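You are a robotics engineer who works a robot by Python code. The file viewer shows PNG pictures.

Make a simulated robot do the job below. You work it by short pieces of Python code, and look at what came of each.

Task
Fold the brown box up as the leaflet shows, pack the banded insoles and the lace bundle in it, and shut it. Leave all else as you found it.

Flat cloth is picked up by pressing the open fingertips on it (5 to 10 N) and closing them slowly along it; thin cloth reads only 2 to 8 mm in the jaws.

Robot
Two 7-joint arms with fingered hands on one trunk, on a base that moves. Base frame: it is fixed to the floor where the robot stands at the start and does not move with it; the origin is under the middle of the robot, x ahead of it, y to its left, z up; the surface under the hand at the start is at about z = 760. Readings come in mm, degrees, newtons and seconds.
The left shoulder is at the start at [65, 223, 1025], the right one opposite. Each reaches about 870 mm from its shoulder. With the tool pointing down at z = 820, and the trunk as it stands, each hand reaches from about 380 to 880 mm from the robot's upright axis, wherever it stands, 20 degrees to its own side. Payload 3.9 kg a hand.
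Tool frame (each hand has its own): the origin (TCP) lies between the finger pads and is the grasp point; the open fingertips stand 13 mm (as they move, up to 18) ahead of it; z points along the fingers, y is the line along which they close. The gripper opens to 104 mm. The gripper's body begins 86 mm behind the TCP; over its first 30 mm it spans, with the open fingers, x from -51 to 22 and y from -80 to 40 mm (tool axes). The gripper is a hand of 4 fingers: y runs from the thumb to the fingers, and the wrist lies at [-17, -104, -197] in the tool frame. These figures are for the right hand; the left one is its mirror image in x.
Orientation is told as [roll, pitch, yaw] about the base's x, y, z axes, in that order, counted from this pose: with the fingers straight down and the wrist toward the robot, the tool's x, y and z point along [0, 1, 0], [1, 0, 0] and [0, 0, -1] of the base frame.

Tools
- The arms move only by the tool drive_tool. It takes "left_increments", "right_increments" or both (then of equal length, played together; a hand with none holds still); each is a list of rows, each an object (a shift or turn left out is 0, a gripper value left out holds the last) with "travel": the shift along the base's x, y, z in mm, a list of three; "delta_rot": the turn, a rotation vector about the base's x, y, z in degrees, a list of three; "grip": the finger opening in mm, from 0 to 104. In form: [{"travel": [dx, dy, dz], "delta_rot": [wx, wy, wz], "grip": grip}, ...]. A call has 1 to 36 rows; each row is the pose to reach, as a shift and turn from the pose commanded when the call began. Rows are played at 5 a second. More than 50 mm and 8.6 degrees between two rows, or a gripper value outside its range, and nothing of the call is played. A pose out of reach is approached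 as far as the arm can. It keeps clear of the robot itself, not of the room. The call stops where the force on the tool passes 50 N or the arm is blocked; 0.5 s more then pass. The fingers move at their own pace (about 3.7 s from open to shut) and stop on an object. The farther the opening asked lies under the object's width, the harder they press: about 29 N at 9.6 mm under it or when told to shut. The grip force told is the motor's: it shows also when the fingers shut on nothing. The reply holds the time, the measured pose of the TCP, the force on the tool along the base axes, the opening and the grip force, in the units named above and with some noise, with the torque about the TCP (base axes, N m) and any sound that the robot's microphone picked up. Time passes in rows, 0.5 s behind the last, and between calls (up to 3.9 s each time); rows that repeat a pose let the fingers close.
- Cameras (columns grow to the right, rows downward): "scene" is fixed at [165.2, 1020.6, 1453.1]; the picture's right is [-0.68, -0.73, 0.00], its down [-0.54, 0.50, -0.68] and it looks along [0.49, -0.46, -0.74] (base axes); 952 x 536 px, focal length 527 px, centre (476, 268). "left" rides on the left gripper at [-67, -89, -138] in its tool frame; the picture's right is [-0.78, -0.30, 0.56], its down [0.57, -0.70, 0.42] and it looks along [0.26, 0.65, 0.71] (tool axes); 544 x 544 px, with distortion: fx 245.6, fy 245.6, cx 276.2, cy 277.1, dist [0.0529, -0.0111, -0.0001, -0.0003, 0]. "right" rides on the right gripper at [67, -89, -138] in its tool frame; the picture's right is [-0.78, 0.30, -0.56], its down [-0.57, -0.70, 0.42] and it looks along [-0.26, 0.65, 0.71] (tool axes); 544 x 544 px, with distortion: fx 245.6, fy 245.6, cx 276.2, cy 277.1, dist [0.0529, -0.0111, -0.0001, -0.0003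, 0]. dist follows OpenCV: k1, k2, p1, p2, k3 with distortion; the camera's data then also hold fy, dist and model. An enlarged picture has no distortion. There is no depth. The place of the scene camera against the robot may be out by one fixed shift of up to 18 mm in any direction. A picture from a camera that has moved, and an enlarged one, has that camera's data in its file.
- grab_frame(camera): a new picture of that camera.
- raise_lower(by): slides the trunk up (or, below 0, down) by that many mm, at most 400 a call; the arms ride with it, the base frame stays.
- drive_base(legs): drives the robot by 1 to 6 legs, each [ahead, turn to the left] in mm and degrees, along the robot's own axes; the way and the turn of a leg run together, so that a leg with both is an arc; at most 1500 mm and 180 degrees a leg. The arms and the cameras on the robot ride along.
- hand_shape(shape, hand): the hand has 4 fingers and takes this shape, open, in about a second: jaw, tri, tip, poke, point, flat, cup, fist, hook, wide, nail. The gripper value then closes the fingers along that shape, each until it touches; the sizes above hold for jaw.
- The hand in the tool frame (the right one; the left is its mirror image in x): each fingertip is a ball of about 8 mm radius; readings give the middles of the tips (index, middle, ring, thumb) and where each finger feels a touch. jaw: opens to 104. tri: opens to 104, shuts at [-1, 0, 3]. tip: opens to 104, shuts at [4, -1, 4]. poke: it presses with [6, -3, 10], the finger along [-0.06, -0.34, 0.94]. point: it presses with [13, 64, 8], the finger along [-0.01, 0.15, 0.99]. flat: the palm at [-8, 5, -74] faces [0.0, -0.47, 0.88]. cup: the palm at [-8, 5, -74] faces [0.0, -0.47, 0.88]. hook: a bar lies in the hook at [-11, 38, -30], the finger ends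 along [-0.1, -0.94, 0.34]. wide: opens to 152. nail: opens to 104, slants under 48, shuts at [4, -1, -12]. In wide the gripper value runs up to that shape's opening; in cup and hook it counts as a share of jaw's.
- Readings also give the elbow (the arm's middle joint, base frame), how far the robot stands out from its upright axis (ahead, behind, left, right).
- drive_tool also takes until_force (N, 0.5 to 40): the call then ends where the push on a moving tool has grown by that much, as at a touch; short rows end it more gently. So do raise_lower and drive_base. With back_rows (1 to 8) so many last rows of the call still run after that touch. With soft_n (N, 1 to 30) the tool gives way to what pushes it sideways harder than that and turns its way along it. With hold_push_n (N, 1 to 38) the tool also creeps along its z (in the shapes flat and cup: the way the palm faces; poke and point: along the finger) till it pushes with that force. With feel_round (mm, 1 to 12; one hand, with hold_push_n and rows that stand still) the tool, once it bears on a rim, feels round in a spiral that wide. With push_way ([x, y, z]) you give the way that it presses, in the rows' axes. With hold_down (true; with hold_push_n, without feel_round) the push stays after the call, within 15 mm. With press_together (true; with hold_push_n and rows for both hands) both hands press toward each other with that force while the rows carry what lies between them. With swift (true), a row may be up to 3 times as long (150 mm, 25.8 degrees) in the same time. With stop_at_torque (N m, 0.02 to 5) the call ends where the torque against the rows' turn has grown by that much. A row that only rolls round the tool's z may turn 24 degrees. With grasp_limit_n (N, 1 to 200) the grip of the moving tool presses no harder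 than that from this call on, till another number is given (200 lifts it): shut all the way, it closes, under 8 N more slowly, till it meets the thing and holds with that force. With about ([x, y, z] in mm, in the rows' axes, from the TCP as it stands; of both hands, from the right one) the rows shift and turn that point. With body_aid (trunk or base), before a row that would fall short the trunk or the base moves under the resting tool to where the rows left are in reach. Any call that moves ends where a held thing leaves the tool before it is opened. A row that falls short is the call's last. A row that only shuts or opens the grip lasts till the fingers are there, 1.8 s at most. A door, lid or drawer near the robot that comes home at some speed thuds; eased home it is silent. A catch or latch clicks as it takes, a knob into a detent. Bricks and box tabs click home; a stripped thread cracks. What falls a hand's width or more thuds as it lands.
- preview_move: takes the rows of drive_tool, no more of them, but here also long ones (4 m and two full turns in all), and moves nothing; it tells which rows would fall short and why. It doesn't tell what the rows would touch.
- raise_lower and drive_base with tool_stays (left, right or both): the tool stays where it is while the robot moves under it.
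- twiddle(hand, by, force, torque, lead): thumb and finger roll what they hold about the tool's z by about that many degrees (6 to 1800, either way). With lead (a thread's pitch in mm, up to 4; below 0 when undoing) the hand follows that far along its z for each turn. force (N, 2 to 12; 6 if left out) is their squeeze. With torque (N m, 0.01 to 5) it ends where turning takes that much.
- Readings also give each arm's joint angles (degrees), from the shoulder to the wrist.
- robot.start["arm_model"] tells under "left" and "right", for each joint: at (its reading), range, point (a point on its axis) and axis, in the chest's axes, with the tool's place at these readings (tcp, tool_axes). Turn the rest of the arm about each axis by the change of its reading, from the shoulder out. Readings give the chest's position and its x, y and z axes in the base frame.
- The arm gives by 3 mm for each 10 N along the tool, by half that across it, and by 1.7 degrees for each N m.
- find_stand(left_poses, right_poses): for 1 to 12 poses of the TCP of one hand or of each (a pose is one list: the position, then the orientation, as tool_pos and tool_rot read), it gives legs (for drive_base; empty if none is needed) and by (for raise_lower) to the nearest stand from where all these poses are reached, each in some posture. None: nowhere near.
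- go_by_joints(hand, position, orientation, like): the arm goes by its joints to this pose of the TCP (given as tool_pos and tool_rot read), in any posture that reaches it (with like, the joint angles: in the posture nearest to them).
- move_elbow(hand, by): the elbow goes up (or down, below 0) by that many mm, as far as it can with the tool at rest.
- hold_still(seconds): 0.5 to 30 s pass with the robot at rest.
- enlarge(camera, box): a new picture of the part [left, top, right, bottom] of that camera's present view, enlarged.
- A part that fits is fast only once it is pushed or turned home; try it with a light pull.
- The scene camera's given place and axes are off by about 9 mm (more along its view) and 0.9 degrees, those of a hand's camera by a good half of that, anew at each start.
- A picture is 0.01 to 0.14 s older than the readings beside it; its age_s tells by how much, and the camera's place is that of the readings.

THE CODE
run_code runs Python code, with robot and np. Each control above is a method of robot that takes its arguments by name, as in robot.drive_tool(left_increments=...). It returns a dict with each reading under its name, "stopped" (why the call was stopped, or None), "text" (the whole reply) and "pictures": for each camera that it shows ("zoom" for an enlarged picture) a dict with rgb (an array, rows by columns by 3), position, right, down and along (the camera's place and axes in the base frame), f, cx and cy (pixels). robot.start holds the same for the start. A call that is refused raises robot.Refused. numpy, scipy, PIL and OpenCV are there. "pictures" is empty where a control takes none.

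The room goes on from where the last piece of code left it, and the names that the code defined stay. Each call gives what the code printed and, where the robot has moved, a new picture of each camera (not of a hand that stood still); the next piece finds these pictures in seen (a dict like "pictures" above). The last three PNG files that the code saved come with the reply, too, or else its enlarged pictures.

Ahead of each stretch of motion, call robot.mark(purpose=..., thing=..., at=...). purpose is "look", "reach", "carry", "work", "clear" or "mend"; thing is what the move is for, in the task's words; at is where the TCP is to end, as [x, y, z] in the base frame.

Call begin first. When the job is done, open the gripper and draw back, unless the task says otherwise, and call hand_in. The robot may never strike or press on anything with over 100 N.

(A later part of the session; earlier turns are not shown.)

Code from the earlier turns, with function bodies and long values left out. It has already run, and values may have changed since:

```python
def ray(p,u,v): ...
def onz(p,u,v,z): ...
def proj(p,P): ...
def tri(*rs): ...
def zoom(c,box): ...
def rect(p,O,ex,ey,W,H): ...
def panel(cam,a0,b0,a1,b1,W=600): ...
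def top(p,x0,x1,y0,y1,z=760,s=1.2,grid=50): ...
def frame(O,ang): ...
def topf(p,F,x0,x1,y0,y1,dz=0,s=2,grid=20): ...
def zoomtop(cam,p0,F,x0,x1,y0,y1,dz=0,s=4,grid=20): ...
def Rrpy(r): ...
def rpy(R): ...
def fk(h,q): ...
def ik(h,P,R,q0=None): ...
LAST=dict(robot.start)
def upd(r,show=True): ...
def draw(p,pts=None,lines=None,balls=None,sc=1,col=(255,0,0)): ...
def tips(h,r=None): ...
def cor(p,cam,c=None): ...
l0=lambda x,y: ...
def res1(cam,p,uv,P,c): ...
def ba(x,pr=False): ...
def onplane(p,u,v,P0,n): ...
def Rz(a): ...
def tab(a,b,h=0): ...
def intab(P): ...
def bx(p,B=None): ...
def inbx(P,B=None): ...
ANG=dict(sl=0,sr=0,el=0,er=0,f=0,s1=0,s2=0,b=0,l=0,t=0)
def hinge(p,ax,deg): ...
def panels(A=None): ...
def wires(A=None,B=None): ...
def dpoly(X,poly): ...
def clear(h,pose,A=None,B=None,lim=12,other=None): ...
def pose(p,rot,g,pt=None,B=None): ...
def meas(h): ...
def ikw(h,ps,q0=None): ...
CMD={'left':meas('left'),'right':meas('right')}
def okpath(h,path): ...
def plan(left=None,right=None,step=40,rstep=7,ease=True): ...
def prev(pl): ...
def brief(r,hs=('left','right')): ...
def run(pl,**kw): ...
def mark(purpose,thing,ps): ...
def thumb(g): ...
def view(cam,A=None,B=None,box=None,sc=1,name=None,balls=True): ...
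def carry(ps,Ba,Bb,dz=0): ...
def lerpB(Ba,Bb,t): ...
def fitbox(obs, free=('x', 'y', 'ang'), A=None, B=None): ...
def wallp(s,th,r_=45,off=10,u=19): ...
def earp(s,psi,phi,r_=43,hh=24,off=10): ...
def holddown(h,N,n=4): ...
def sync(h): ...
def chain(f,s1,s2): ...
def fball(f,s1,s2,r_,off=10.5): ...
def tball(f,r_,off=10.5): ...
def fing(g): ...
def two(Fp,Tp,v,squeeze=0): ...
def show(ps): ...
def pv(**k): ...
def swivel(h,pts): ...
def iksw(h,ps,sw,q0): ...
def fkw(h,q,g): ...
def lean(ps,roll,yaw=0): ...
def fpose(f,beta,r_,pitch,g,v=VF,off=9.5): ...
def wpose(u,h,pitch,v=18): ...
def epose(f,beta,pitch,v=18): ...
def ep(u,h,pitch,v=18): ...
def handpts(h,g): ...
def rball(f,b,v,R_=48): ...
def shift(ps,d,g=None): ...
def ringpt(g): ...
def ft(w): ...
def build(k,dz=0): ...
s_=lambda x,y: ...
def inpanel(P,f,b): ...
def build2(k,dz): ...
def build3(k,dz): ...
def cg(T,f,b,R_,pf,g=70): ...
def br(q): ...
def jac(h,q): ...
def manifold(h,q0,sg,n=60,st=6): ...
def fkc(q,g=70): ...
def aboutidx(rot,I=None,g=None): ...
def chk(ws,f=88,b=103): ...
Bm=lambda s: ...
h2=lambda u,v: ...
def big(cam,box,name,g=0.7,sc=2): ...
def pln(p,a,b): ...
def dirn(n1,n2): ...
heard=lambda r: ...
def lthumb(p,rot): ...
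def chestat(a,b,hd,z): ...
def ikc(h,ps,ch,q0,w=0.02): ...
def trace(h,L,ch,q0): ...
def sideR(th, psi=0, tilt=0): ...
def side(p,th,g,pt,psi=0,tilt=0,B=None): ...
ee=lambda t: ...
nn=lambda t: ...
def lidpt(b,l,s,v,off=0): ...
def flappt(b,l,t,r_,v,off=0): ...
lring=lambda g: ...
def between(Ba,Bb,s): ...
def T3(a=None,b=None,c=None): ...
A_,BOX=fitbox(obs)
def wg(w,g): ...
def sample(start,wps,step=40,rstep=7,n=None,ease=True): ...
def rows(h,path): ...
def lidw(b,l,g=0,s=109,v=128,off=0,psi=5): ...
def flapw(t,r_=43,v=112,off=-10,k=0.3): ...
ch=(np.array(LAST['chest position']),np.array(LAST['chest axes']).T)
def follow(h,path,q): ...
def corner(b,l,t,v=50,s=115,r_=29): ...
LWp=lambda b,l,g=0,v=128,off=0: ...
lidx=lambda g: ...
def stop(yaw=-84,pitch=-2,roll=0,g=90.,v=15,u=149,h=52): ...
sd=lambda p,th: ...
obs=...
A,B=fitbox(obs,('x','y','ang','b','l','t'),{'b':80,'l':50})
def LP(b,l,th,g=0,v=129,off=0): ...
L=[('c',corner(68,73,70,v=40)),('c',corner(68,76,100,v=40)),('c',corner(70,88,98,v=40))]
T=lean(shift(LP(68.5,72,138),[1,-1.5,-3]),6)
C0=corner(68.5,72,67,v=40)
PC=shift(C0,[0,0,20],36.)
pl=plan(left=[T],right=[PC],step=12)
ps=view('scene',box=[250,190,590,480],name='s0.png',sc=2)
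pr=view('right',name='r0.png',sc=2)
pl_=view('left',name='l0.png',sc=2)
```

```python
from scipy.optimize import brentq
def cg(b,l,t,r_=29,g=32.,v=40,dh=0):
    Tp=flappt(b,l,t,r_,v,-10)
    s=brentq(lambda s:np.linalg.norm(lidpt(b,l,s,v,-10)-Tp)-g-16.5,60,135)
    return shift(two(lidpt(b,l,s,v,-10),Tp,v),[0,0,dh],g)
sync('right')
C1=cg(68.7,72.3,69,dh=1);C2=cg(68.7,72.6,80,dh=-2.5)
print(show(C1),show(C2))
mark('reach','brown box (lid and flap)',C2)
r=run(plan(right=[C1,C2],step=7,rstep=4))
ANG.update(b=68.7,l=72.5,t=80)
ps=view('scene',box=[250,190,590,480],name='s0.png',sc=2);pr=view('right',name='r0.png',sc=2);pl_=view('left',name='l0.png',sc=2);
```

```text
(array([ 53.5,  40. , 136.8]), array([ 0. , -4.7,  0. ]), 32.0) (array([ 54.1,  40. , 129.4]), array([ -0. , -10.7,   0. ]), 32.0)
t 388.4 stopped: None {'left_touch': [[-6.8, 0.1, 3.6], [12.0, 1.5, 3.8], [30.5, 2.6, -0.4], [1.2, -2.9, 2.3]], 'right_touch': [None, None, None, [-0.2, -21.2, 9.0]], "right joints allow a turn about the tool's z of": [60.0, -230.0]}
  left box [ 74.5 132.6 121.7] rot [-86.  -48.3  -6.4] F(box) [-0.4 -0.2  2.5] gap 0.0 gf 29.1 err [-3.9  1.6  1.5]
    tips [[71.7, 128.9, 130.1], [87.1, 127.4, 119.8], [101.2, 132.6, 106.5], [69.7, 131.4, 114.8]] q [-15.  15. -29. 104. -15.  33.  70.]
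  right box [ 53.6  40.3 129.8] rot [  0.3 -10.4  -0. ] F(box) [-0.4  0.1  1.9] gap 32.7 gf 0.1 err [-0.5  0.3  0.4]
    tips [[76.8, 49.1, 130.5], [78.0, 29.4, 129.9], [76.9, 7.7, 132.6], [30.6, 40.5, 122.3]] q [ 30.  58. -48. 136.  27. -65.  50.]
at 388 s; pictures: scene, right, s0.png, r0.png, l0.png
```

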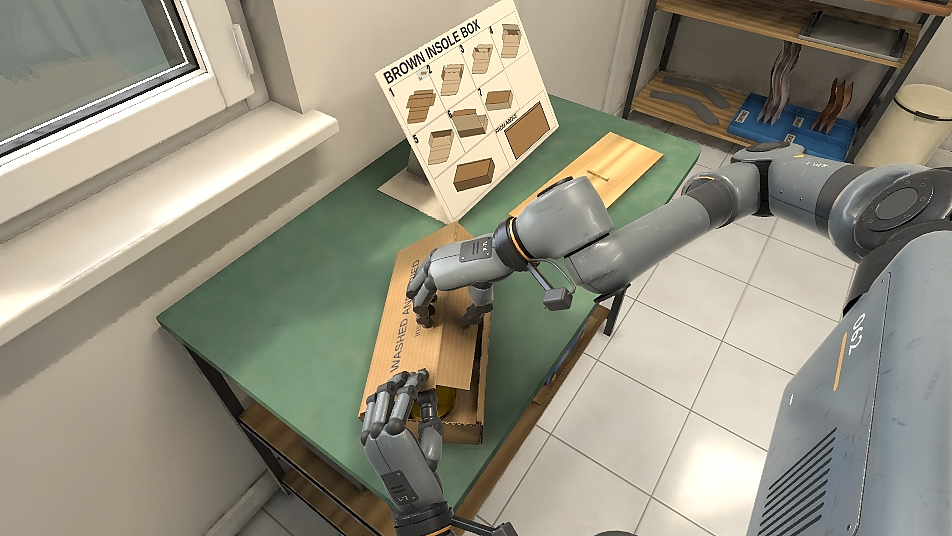

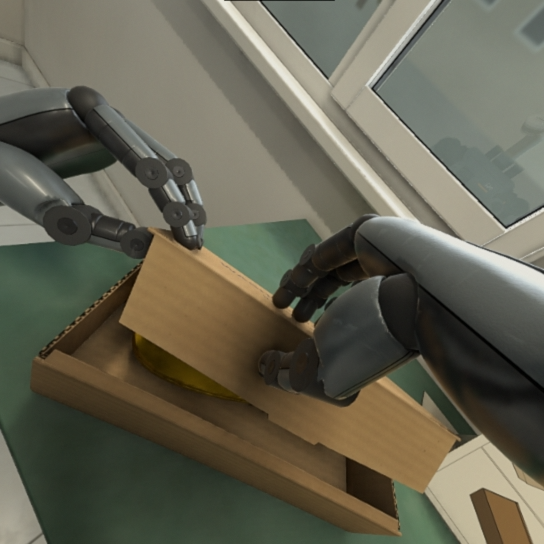

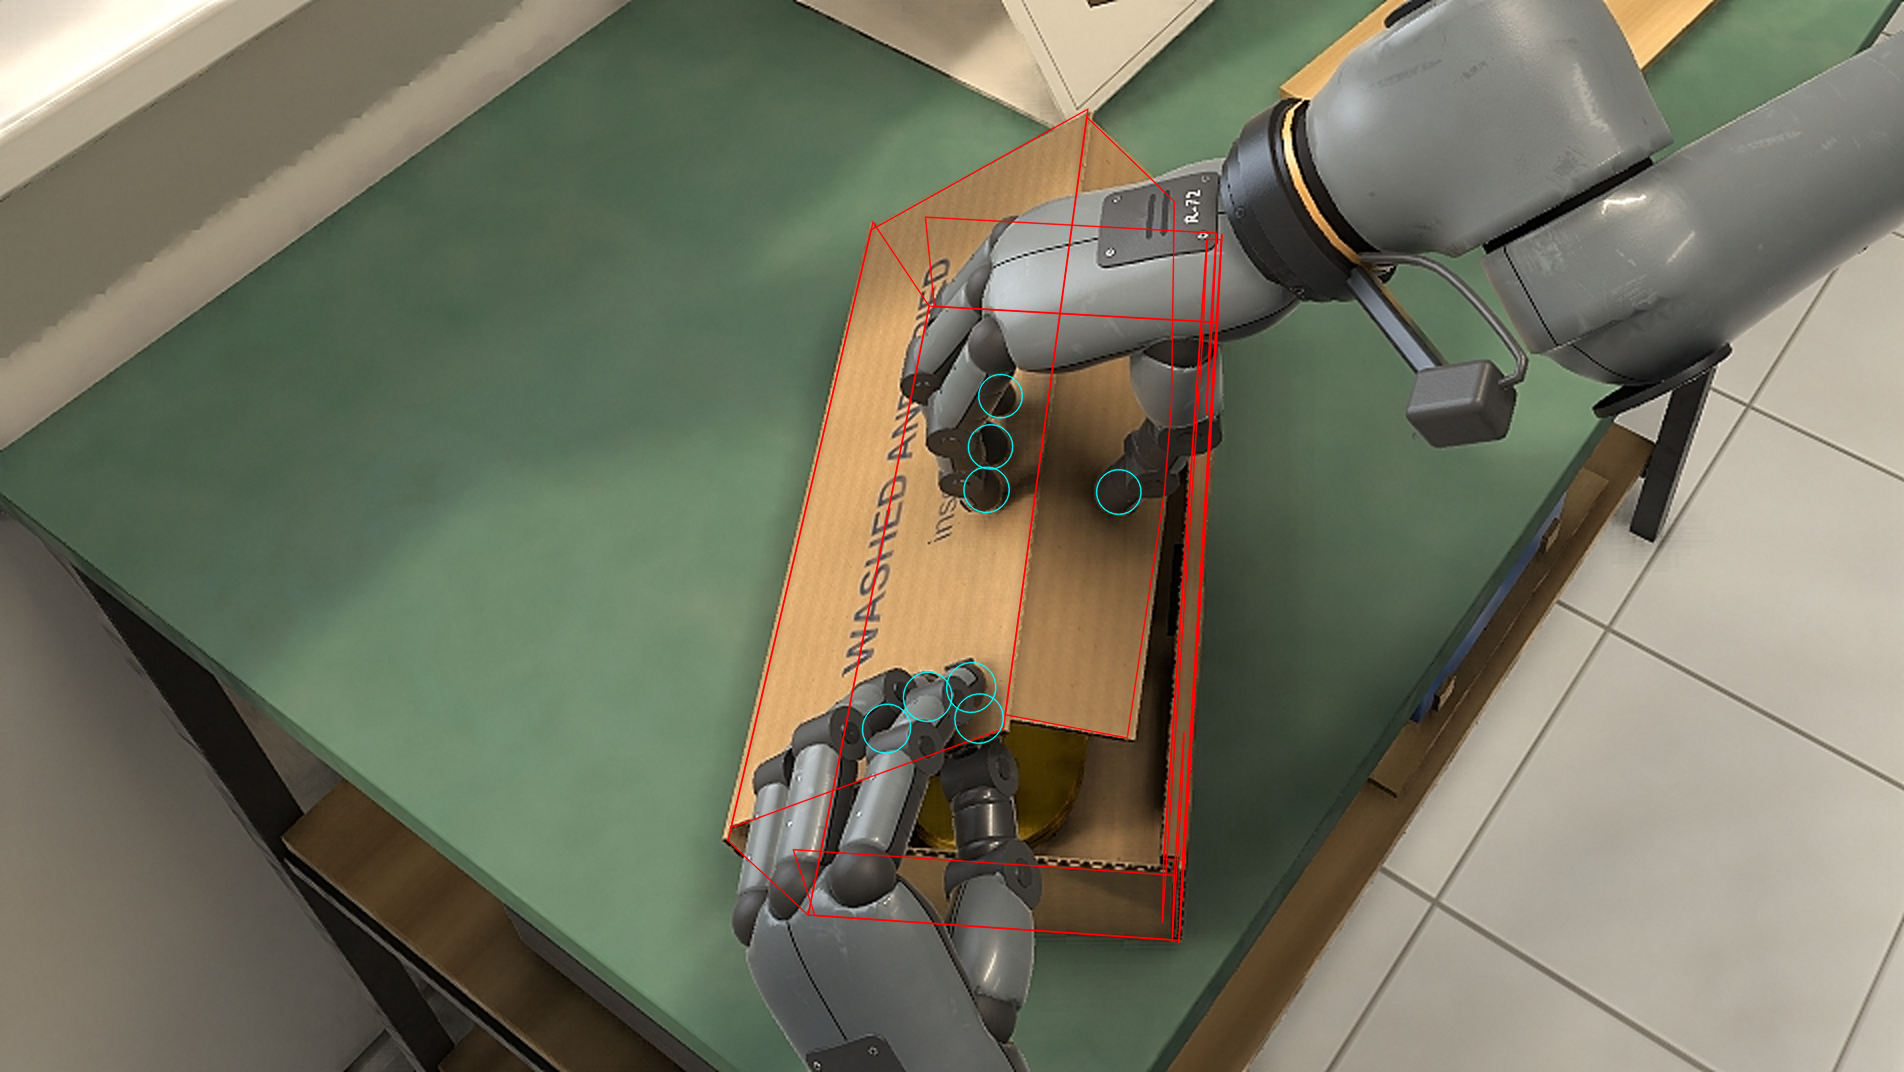

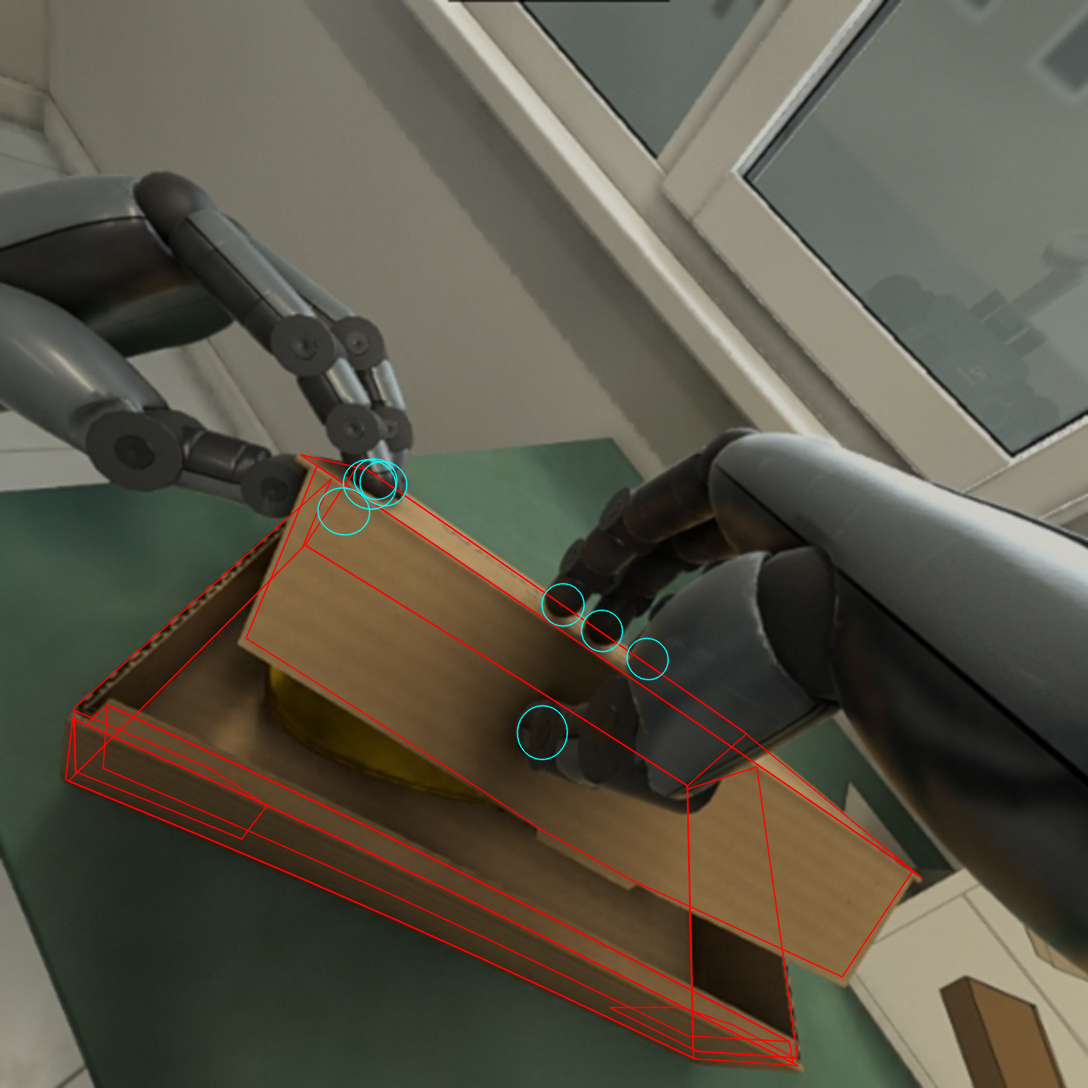

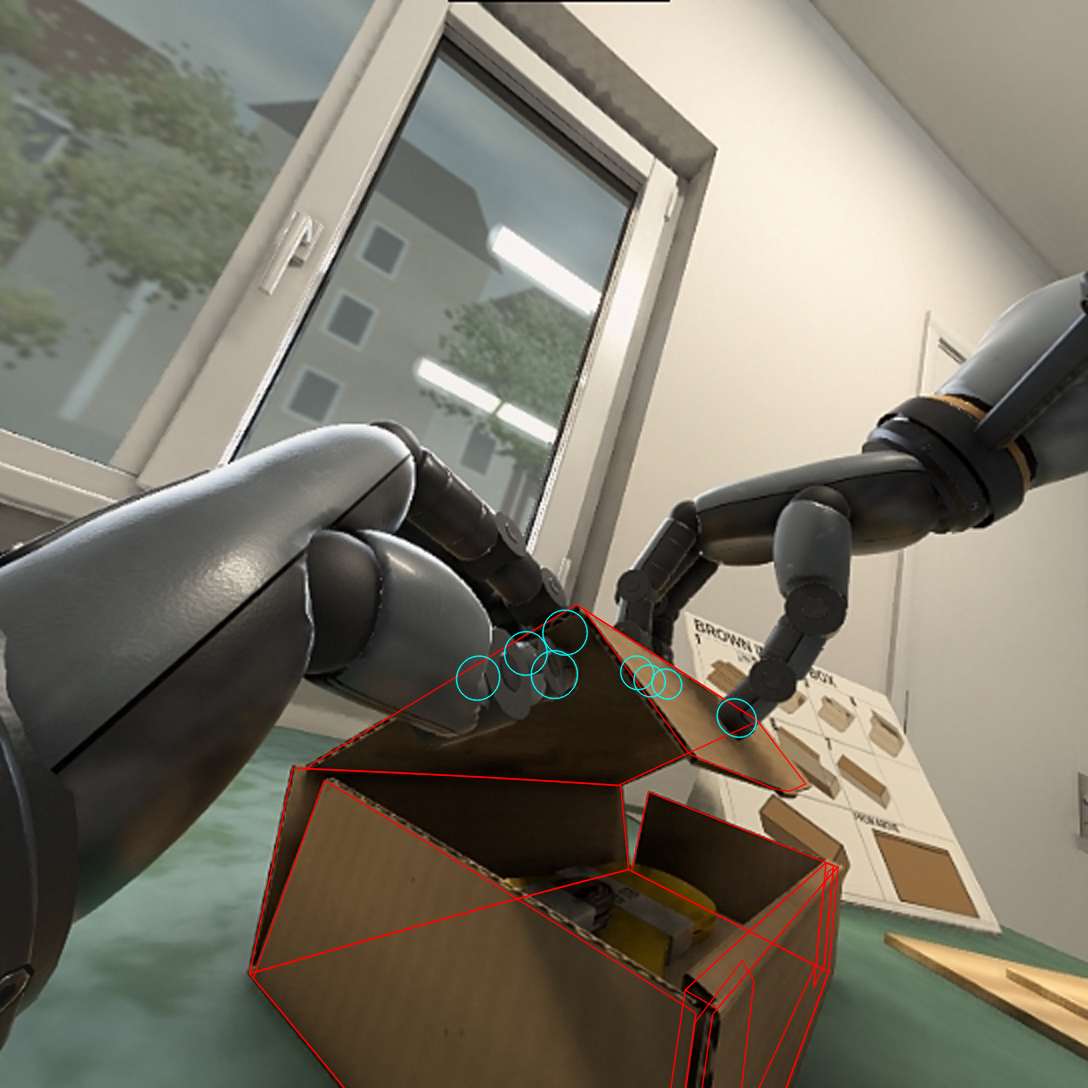

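```python
sync('left')
c=CMD['left']
S=stop(roll=-12,pitch=-1,u=168.5,h=51,v=0,yaw=-84.5)
W=[shift(c,[0,22,1],22.),shift(c,[2,48,5],28.),pose([125,205,140],[20,-62,-92],55.),pose([178,130,115],[-6,-22,-86],85.),shift(S,[10,8,25]),S]
pl=plan(left=W,step=30)
q=LAST['left_joint angles']
for i,p in enumerate(pl['left']):
    q,e=ikc('left',p,ch,q)
    print(i,show(p),clear('left',p,lim=25,other=CMD['right']),q.round(0),round(e,1))
print(pv(left=W))
print(inbx(S[0]+S[1]@thumb(90)))
```

```text
0 (array([ 74.5, 132.7, 121.7]), array([-85.8, -47.7,  -6.6]), 1.7) ['lid-ring -3', 'flap-index 9', 'table-wrist 22'] [-16.  15. -29. 105. -14.  32.  69.] 0.0
1 (array([ 74.5, 134.1, 121.7]), array([-85.8, -47.7,  -6.6]), 5.4) ['lid-ring -1', 'flap-index 10', 'table-wrist 23'] [-16.  16. -30. 105. -14.  32.  69.] 0.0
2 (array([ 74.4, 137.9, 121.9]), array([-85.8, -47.7,  -6.6]), 10.4) ['lid-ring 2', 'flap-index 11'] [-16.  16. -30. 105. -13.  32.  68.] 0.0
3 (array([ 74.4, 143.8, 122.1]), array([-85.8, -47.7,  -6.6]), 15.3) ['lid-ring 4', 'flap-index 12'] [-17.  17. -30. 106. -12.  32.  68.] 0.0
4 (array([ 74.5, 151.5, 122.5]), array([-85.8, -47.7,  -6.6]), 20.3) ['lid-ring 7', 'flap-index 14'] [-17.  19. -29. 107. -11.  33.  68.] 0.0
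5 (array([ 74.6, 169.2, 124.6]), array([-85.8, -47.7,  -6.6]), 25.4) ['lid-middle 17', 'flap-index 24'] [-19.  21. -28. 109. -10.  34.  69.] 0.0
6 (array([ 79.3, 183.5, 127.6]), array([-85.5, -47.9,  -6.8]), 29.6) [] [-20.  23. -27. 110. -10.  34.  70.] 0.0
7 (array([ 85.5, 189.5, 129.7]), array([-83.2, -49.9,  -8. ]), 33.0) [] [-20.  24. -26. 110. -10.  34.  69.] 0.0
8 (array([ 91.6, 194.7, 131.7]), array([-78.4, -53.6, -11. ]), 36.0) [] [-19.  26. -25. 111. -11.  34.  68.] 0.0
9 (array([ 97.5, 199.1, 133.6]), array([-70.4, -58.3, -16.5]), 38.7) [] [-19.  27. -23. 111. -14.  34.  65.] 0.0
10 (array([103.1, 202.6, 135.3]), array([-58.3, -63.1, -25.8]), 41.2) [] [-19.  29. -22. 112. -16.  34.  62.] 0.0
11 (array([108.4, 205.2, 136.8]), array([-41.2, -66.8, -39.9]), 43.6) [] [-18.  30. -21. 113. -20.  33.  59.] 0.0
12 (array([113.2, 206.8, 138.1]), array([-20.7, -68.2, -57.6]), 46.0) [] [-18.  32. -20. 114. -23.  32.  56.] 0.0
13 (array([117.5, 207.4, 139. ]), array([ -1.9, -67.2, -73.8]), 48.4) [] [-18.  33. -19. 114. -27.  30.  54.] 0.0
14 (array([121.2, 207.1, 139.7]), array([ 11.4, -64.9, -85. ]), 51.1) [] [-17.  34. -19. 115. -29.  29.  52.] 0.0
15 (array([124.2, 205.6, 140. ]), array([ 18.8, -62.6, -91. ]), 54.0) [] [-17.  35. -18. 116. -32.  27.  51.] 0.0
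16 (array([127.2, 202.7, 139.7]), array([ 21.1, -60.4, -93. ]), 57.4) [] [-15.  37. -19. 116. -33.  26.  52.] 0.0
17 (array([132.1, 197. , 138.5]), array([ 19.6, -57. , -92.6]), 61.4) [] [-12.  41. -20. 116. -34.  22.  56.] 0.0
18 (array([138.4, 189.1, 136.4]), array([ 15.7, -52.4, -91.1]), 65.8) [] [ -7.  48. -24. 115. -34.  19.  63.] 0.0
19 (array([145.8, 179.4, 133.4]), array([ 10.9, -47. , -89.3]), 70.3) [] [  1.  57. -30. 114. -33.  15.  72.] 0.0
20 (array([153.8, 168.4, 129.8]), array([  5.8, -40.9, -87.9]), 74.6) [] [ 13.  65. -39. 112. -32.  14.  82.] 0.0
21 (array([161.9, 156.5, 125.6]), array([  1.2, -34.6, -87. ]), 78.6) [] [ 28.  70. -52. 109. -32.  15.  93.] 0.0
22 (array([169.7, 144.3, 121. ]), array([ -2.7, -28.5, -86.4]), 82.1) [] [ 42.  71. -64. 104. -35.  18. 105.] 0.0
23 (array([176.8, 132.2, 116. ]), array([ -5.6, -23. , -86.1]), 84.6) [] [ 54.  70. -73.  98. -38.  21. 114.] 0.0
24 (array([183.1, 117.1, 109.8]), array([ -7.8, -17. , -85.6]), 86.5) [] [ 64.  66. -82.  92. -41.  25. 123.] 0.0
25 (array([188. ,  95.8, 101. ]), array([ -9.9,  -9.7, -85. ]), 88.3) [] [ 73.  60. -90.  84. -43.  30. 133.] 0.0
26 (array([189.4,  74.9,  89.5]), array([-11.4,  -3.5, -84.6]), 89.5) [] [ 79.  52. -95.  76. -43.  35. 138.] 0.0
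27 (array([184.9,  61.1,  75.6]), array([-12. ,  -1. , -84.5]), 90.0) ['back-thumb 18', 'lid-thumb 18'] [ 80.  48. -98.  72. -43.  36. 140.] 0.0
28 (array([178.7,  55.4,  59.8]), array([-12. ,  -1. , -84.5]), 90.0) ['back-index 5', 'lid-index 5'] [ 79.  46. -99.  71. -43.  34. 140.] 0.0
29 (array([175.2,  53.4,  51.2]), array([-12. ,  -1. , -84.5]), 90.0) ['back-index 3', 'lid-index 3'] [ 79.  45. -99.  71. -42.  33. 139.] 0.0
30/1 every row is in reach
[169.7 106.6  48.4]
at 388 s; pictures: scene
```

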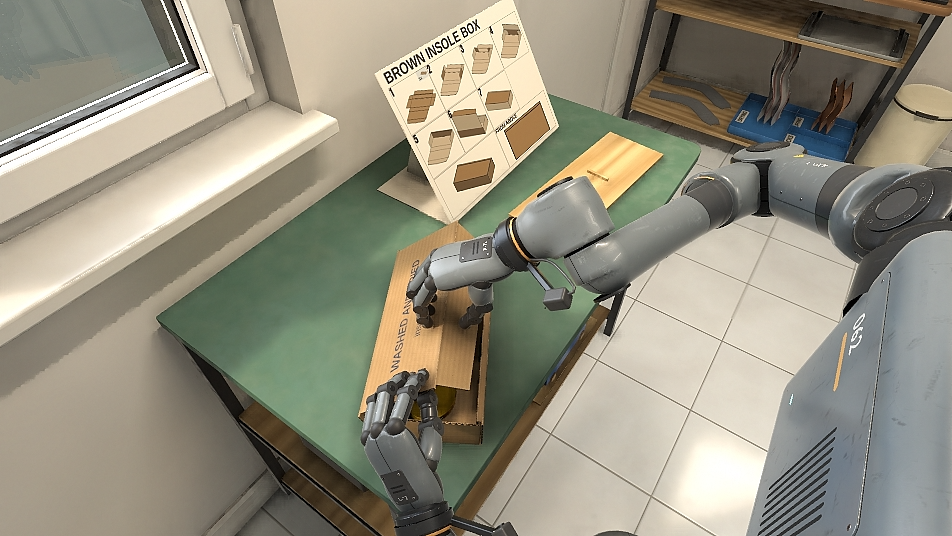

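```python
mark('clear','brown box (lid edge)',W[1])
r=run({'left':[(c[0],c[1],18.)]})
print(heard(r))
sync('left');c=CMD['left']
W=[shift(c,[0,24,2],24.),shift(c,[3,48,6],28.),pose([125,202,140],[20,-62,-92],55.),pose([178,130,115],[-6,-22,-86],85.),shift(S,[14,14,34])]
mark('reach','brown box (back wall)',S)
r=run(plan(left=W,step=30,rstep=8))
ps=view('scene',box=[250,190,590,480],name='s0.png',sc=2);pr=view('right',name='r0.png',sc=2);pl_=view('left',name='l0.png',sc=2);
```

```text
t 390.3 stopped: None {'left_mean force': [-0.07, -0.07, 0.59], 'right_mean force': [-0.05, -0.34, 1.71], 'right_touch': [None, None, None, [0.0, -21.6, 9.1]], "left joints allow a turn about the tool's z of": [360.0, -160.0]}
  left box [ 74.5 132.6 121.8] rot [-86.  -48.3  -6.4] F(box) [ 0.   0.  -0.1] gap 18.6 gf 0.1 err [0.  0.  0.1]
    tips [[80.3, 128.2, 139.8], [93.7, 127.7, 127.2], [109.2, 130.0, 113.9], [62.4, 130.5, 108.5]] q [-15.  15. -29. 104. -15.  33.  70.]
  right box [ 53.8  40.2 129.5] rot [  0.3 -10.4  -0. ] F(box) [-0.7  0.3  1.2] gap 33.3 gf 0.1 err [-0.3  0.2  0.1]
    tips [[77.1, 49.0, 130.2], [78.2, 29.3, 129.6], [77.1, 7.6, 132.3], [29.4, 40.1, 122.8]] q [ 30.  58. -48. 136.  27. -65.  50.]
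[]
t 395.9 stopped: None {'right_touch': [None, None, None, [-0.9, -18.7, 9.2]], "left joints allow a turn about the tool's z of": [60.0, -20.0]}
  left box [192.4  67.1  83.2] rot [-11.9  -1.1 -84.8] F(box) [ 0.8  0.6 -0.7] gap 88.4 gf 0.1 err [ 3.2 -0.3 -2. ]
    tips [[184.4, 14.2, 82.2], [205.9, 15.6, 78.1], [229.5, 18.7, 75.9], [187.7, 120.7, 79.0]] q [ 78.  49. -93.  72. -47.  38. 141.]
  right box [ 54.1  40.2 129.3] rot [  0.3 -10.4  -0. ] F(box) [-0.1  0.1  1.5] gap 28.8 gf 0.6 err [-0.1  0.2 -0.1]
    tips [[76.2, 49.0, 129.5], [77.1, 29.6, 129.2], [74.3, 9.3, 132.7], [30.9, 38.9, 122.0]] q [ 30.  58. -48. 136.  27. -65.  50.]
at 396 s; pictures: scene, right, left, s0.png, r0.png, l0.png
```

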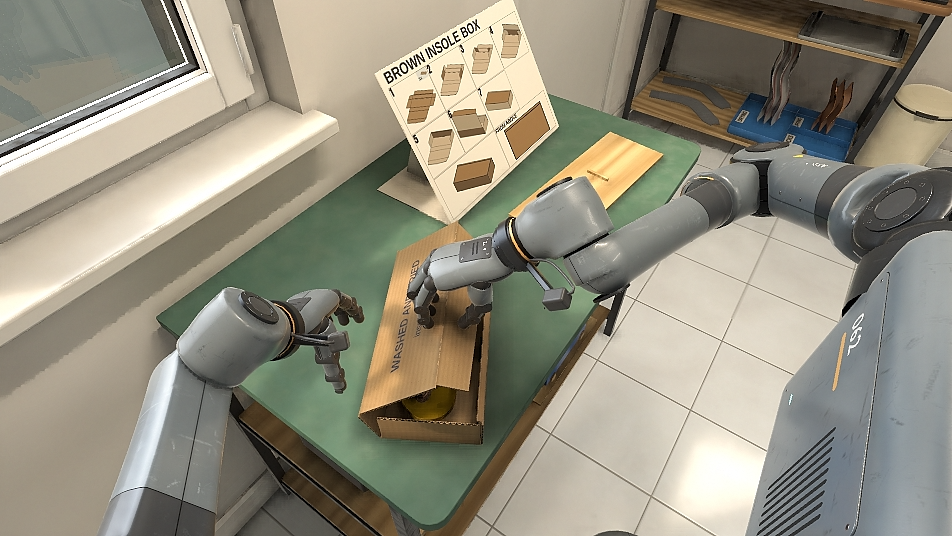

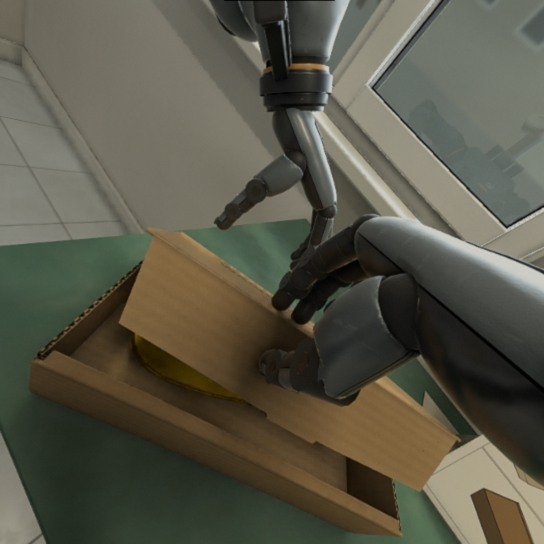

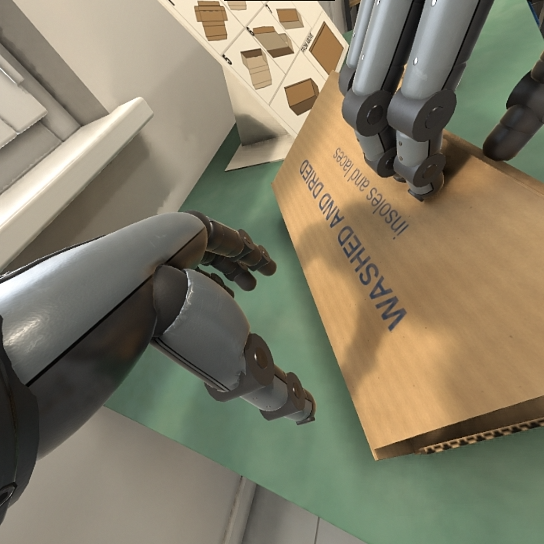

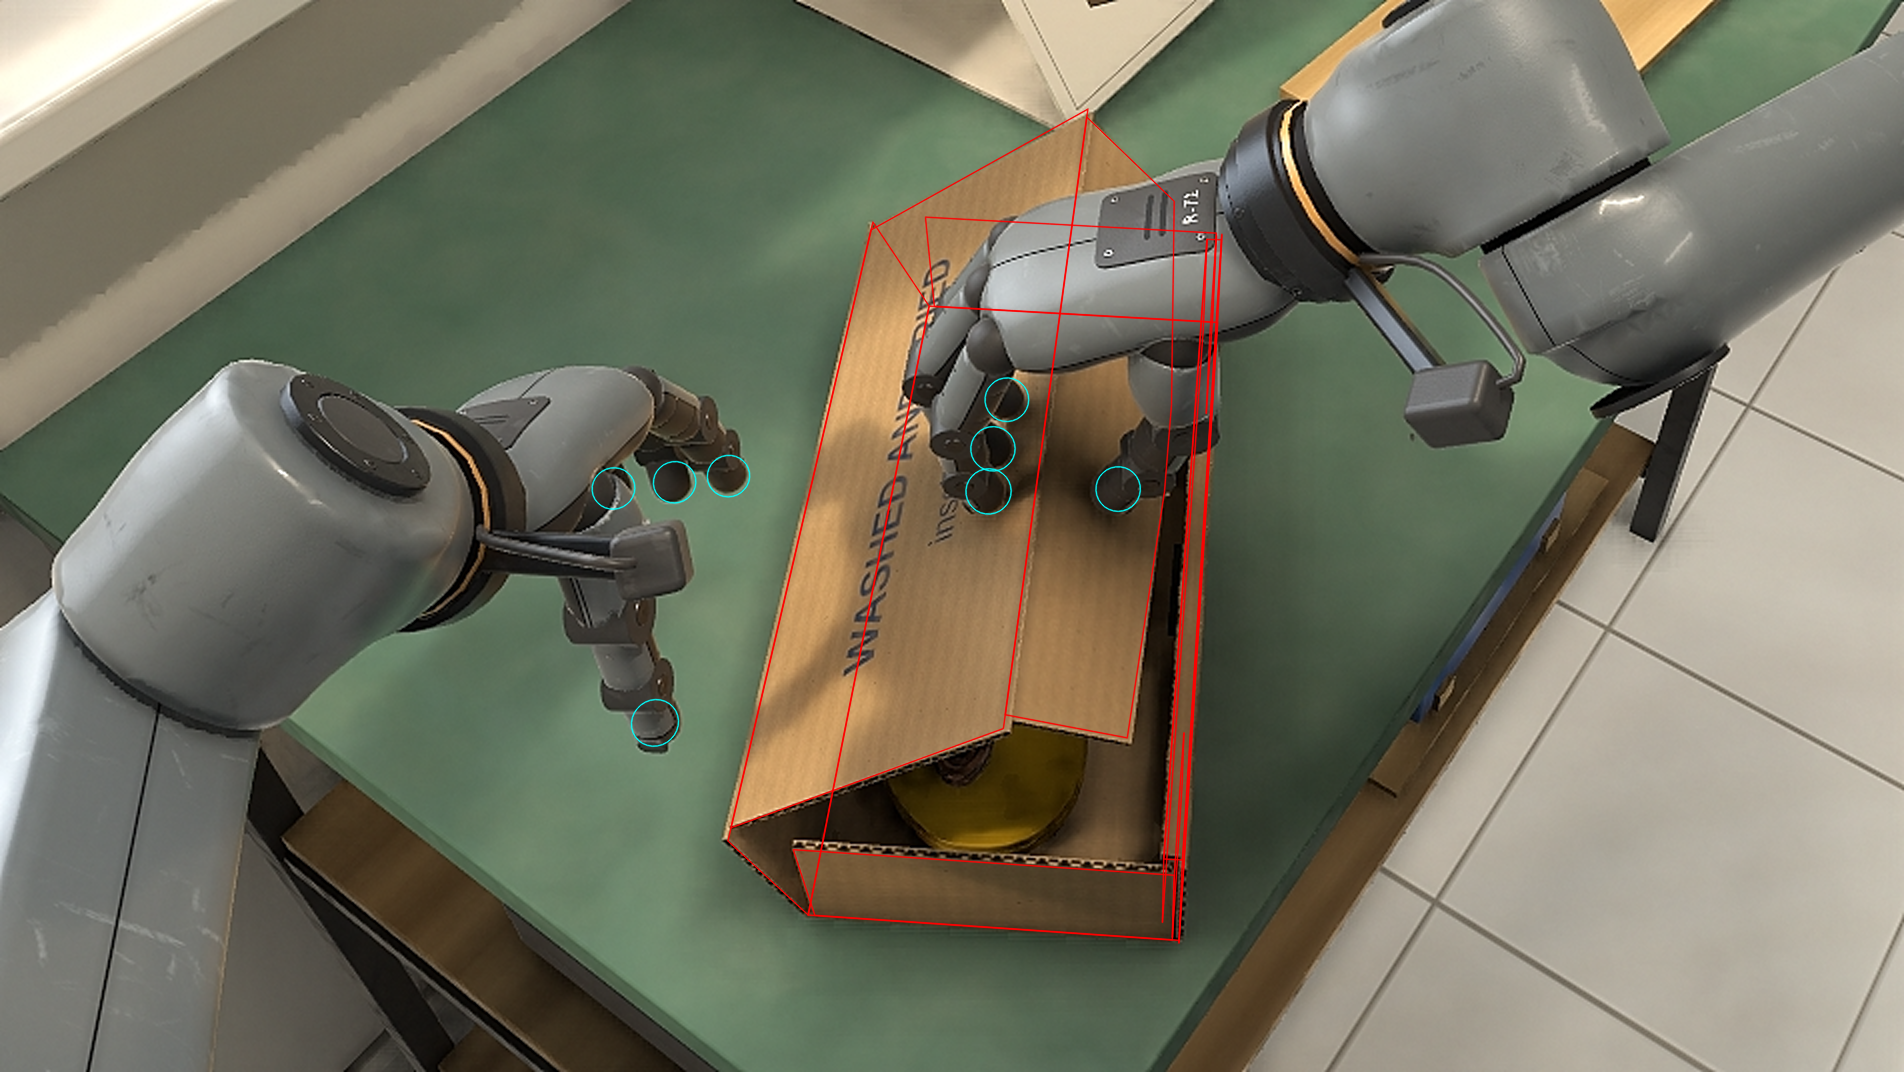

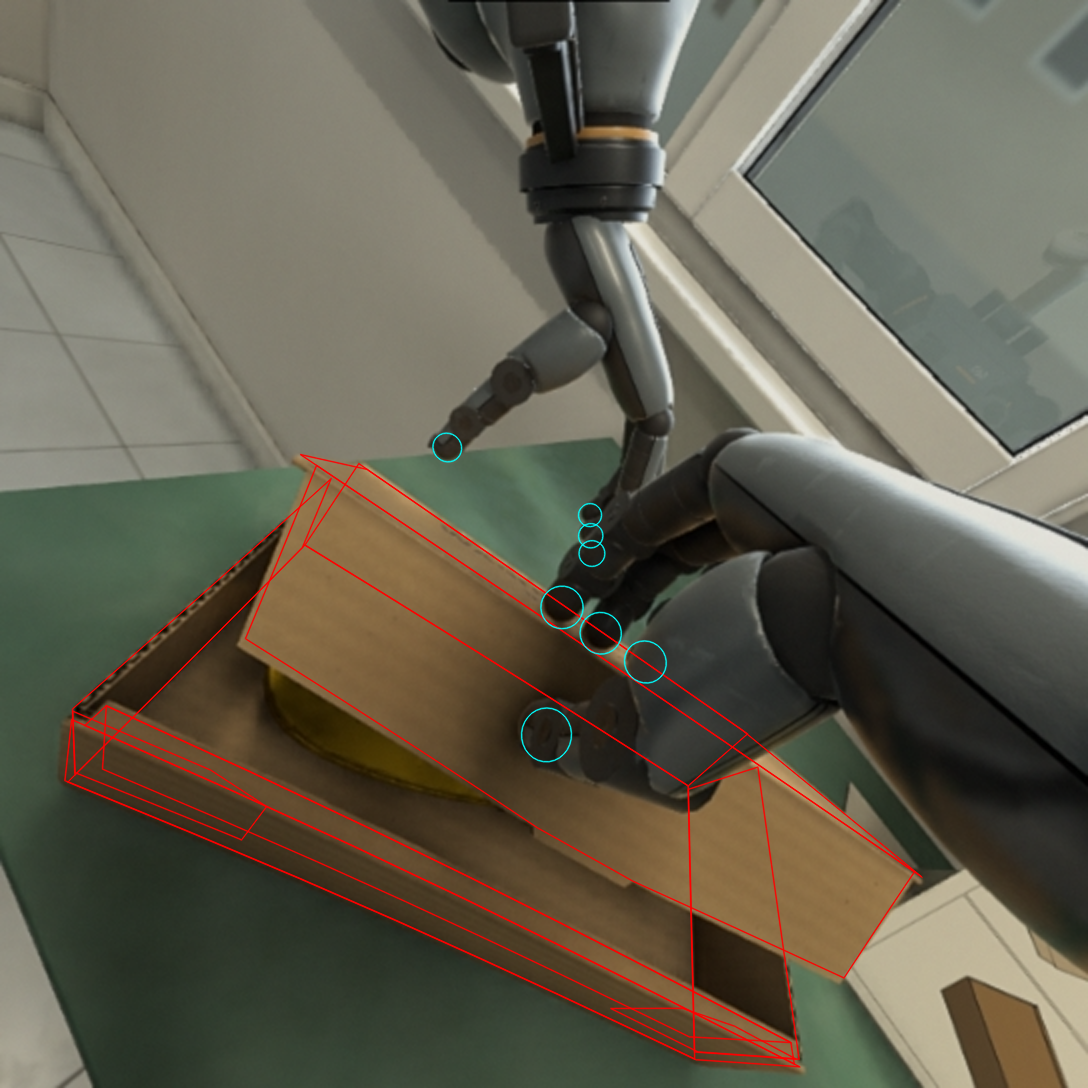

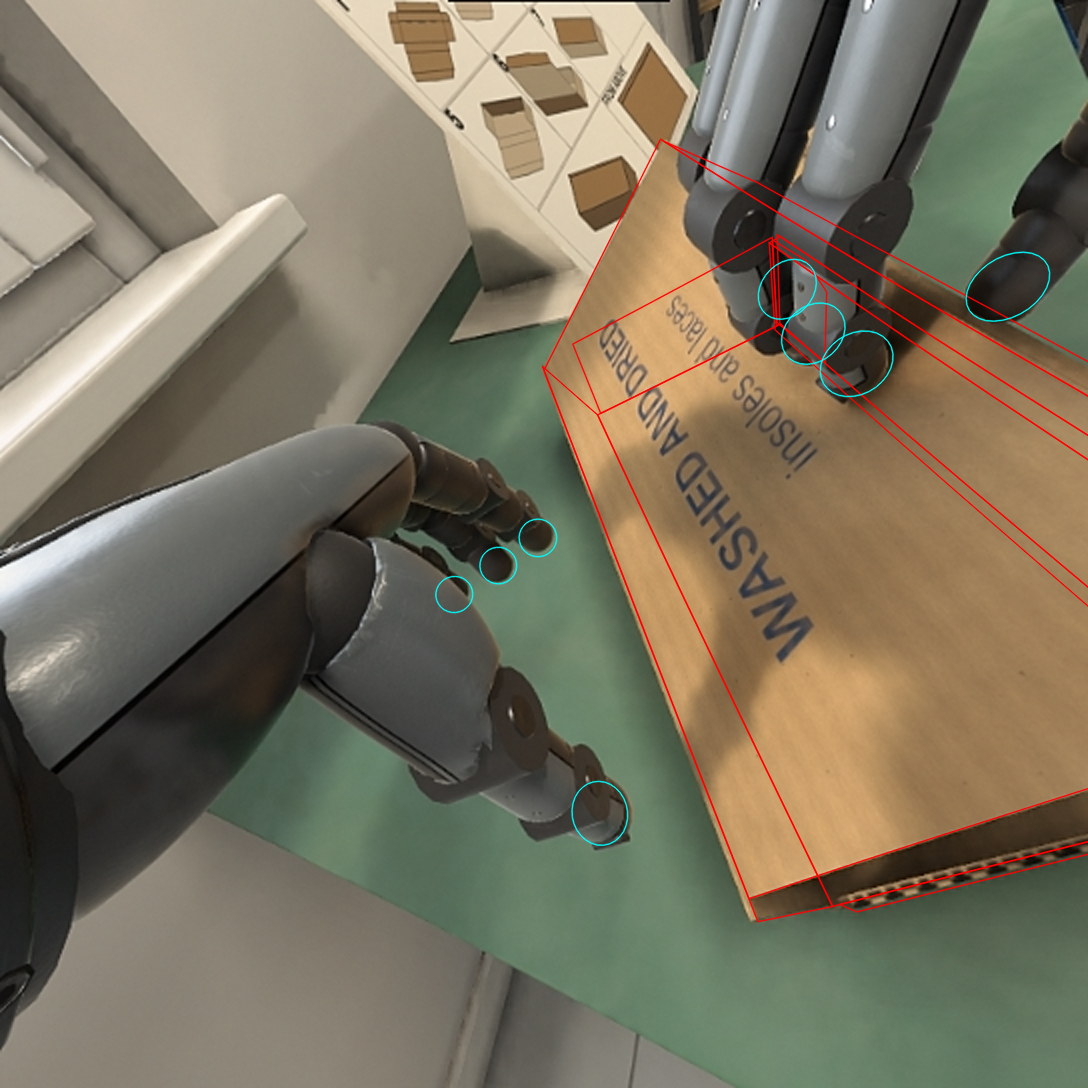

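```python
sync('left')
S=stop(roll=-12,pitch=-0.5,u=169,h=50,v=-5,yaw=-83.6)
WR=[cg(69,75,88,g=31.,dh=-2.5),cg(69.5,79,95,g=31.,dh=-3),cg(70,84,97,g=31.,dh=-3),cg(70,88.5,96,g=31.,dh=-3)]
pl=plan(right=WR,step=7,rstep=4);n=len(pl['right'])
pl2=plan(left=[shift(S,[5,4,14]),S],step=12)['left']
pl['left']=(pl2+[S]*n)[:n];print(n,len(pl2))
print(clear('right',WR[-1],{'b':70,'l':88.5,'t':96},other=S))
mark('work','brown box (tuck the flap in)',WR[-1])
r=run(pl)
ANG.update(b=70,l=88.5,t=96,sl=89)
ps=view('scene',box=[250,190,590,480],name='s0.png',sc=2);pr=view('right',name='r0.png',sc=2);pl_=view('left',name='l0.png',sc=2);
```

```text
10 6
['lid-middle -3', 'flap-thumb -1']
t 398.3 stopped: None {'left_touch': [None, None, None, [-7.7, -52.6, -3.3]], 'right_touch': [None, None, None, [-0.2, -20.1, 10.5]], "left joints allow a turn about the tool's z of": [50.0, -20.0], "right joints allow a turn about the tool's z of": [80.0, -280.0]}
  left box [175.8  46.4  49.5] rot [-11.8  -0.6 -83.9] F(box) [ 2.   0.1 -0.2] gap 90.7 gf 6.0 err [ 1.  -2.1 -1.1]
    tips [[168.7, -6.7, 48.0], [190.1, -4.9, 43.9], [213.7, -1.4, 41.8], [170.1, 99.7, 46.2]] q [ 77.  44. -95.  70. -48.  35. 144.]
  right box [38.  39.9 91.8] rot [  0.5 -35.2  -0.1] F(box) [-2.5  0.8  1.8] gap 28.5 gf 0.1 err [-0.9 -0.1  0.1]
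    tips [[59.3, 48.3, 102.1], [58.9, 29.3, 101.3], [56.9, 8.5, 104.7], [20.5, 40.1, 74.5]] q [ -2.  50. -42. 131. -20. -32.  58.]
at 398 s; pictures: scene, right, left, s0.png, r0.png, l0.png
```

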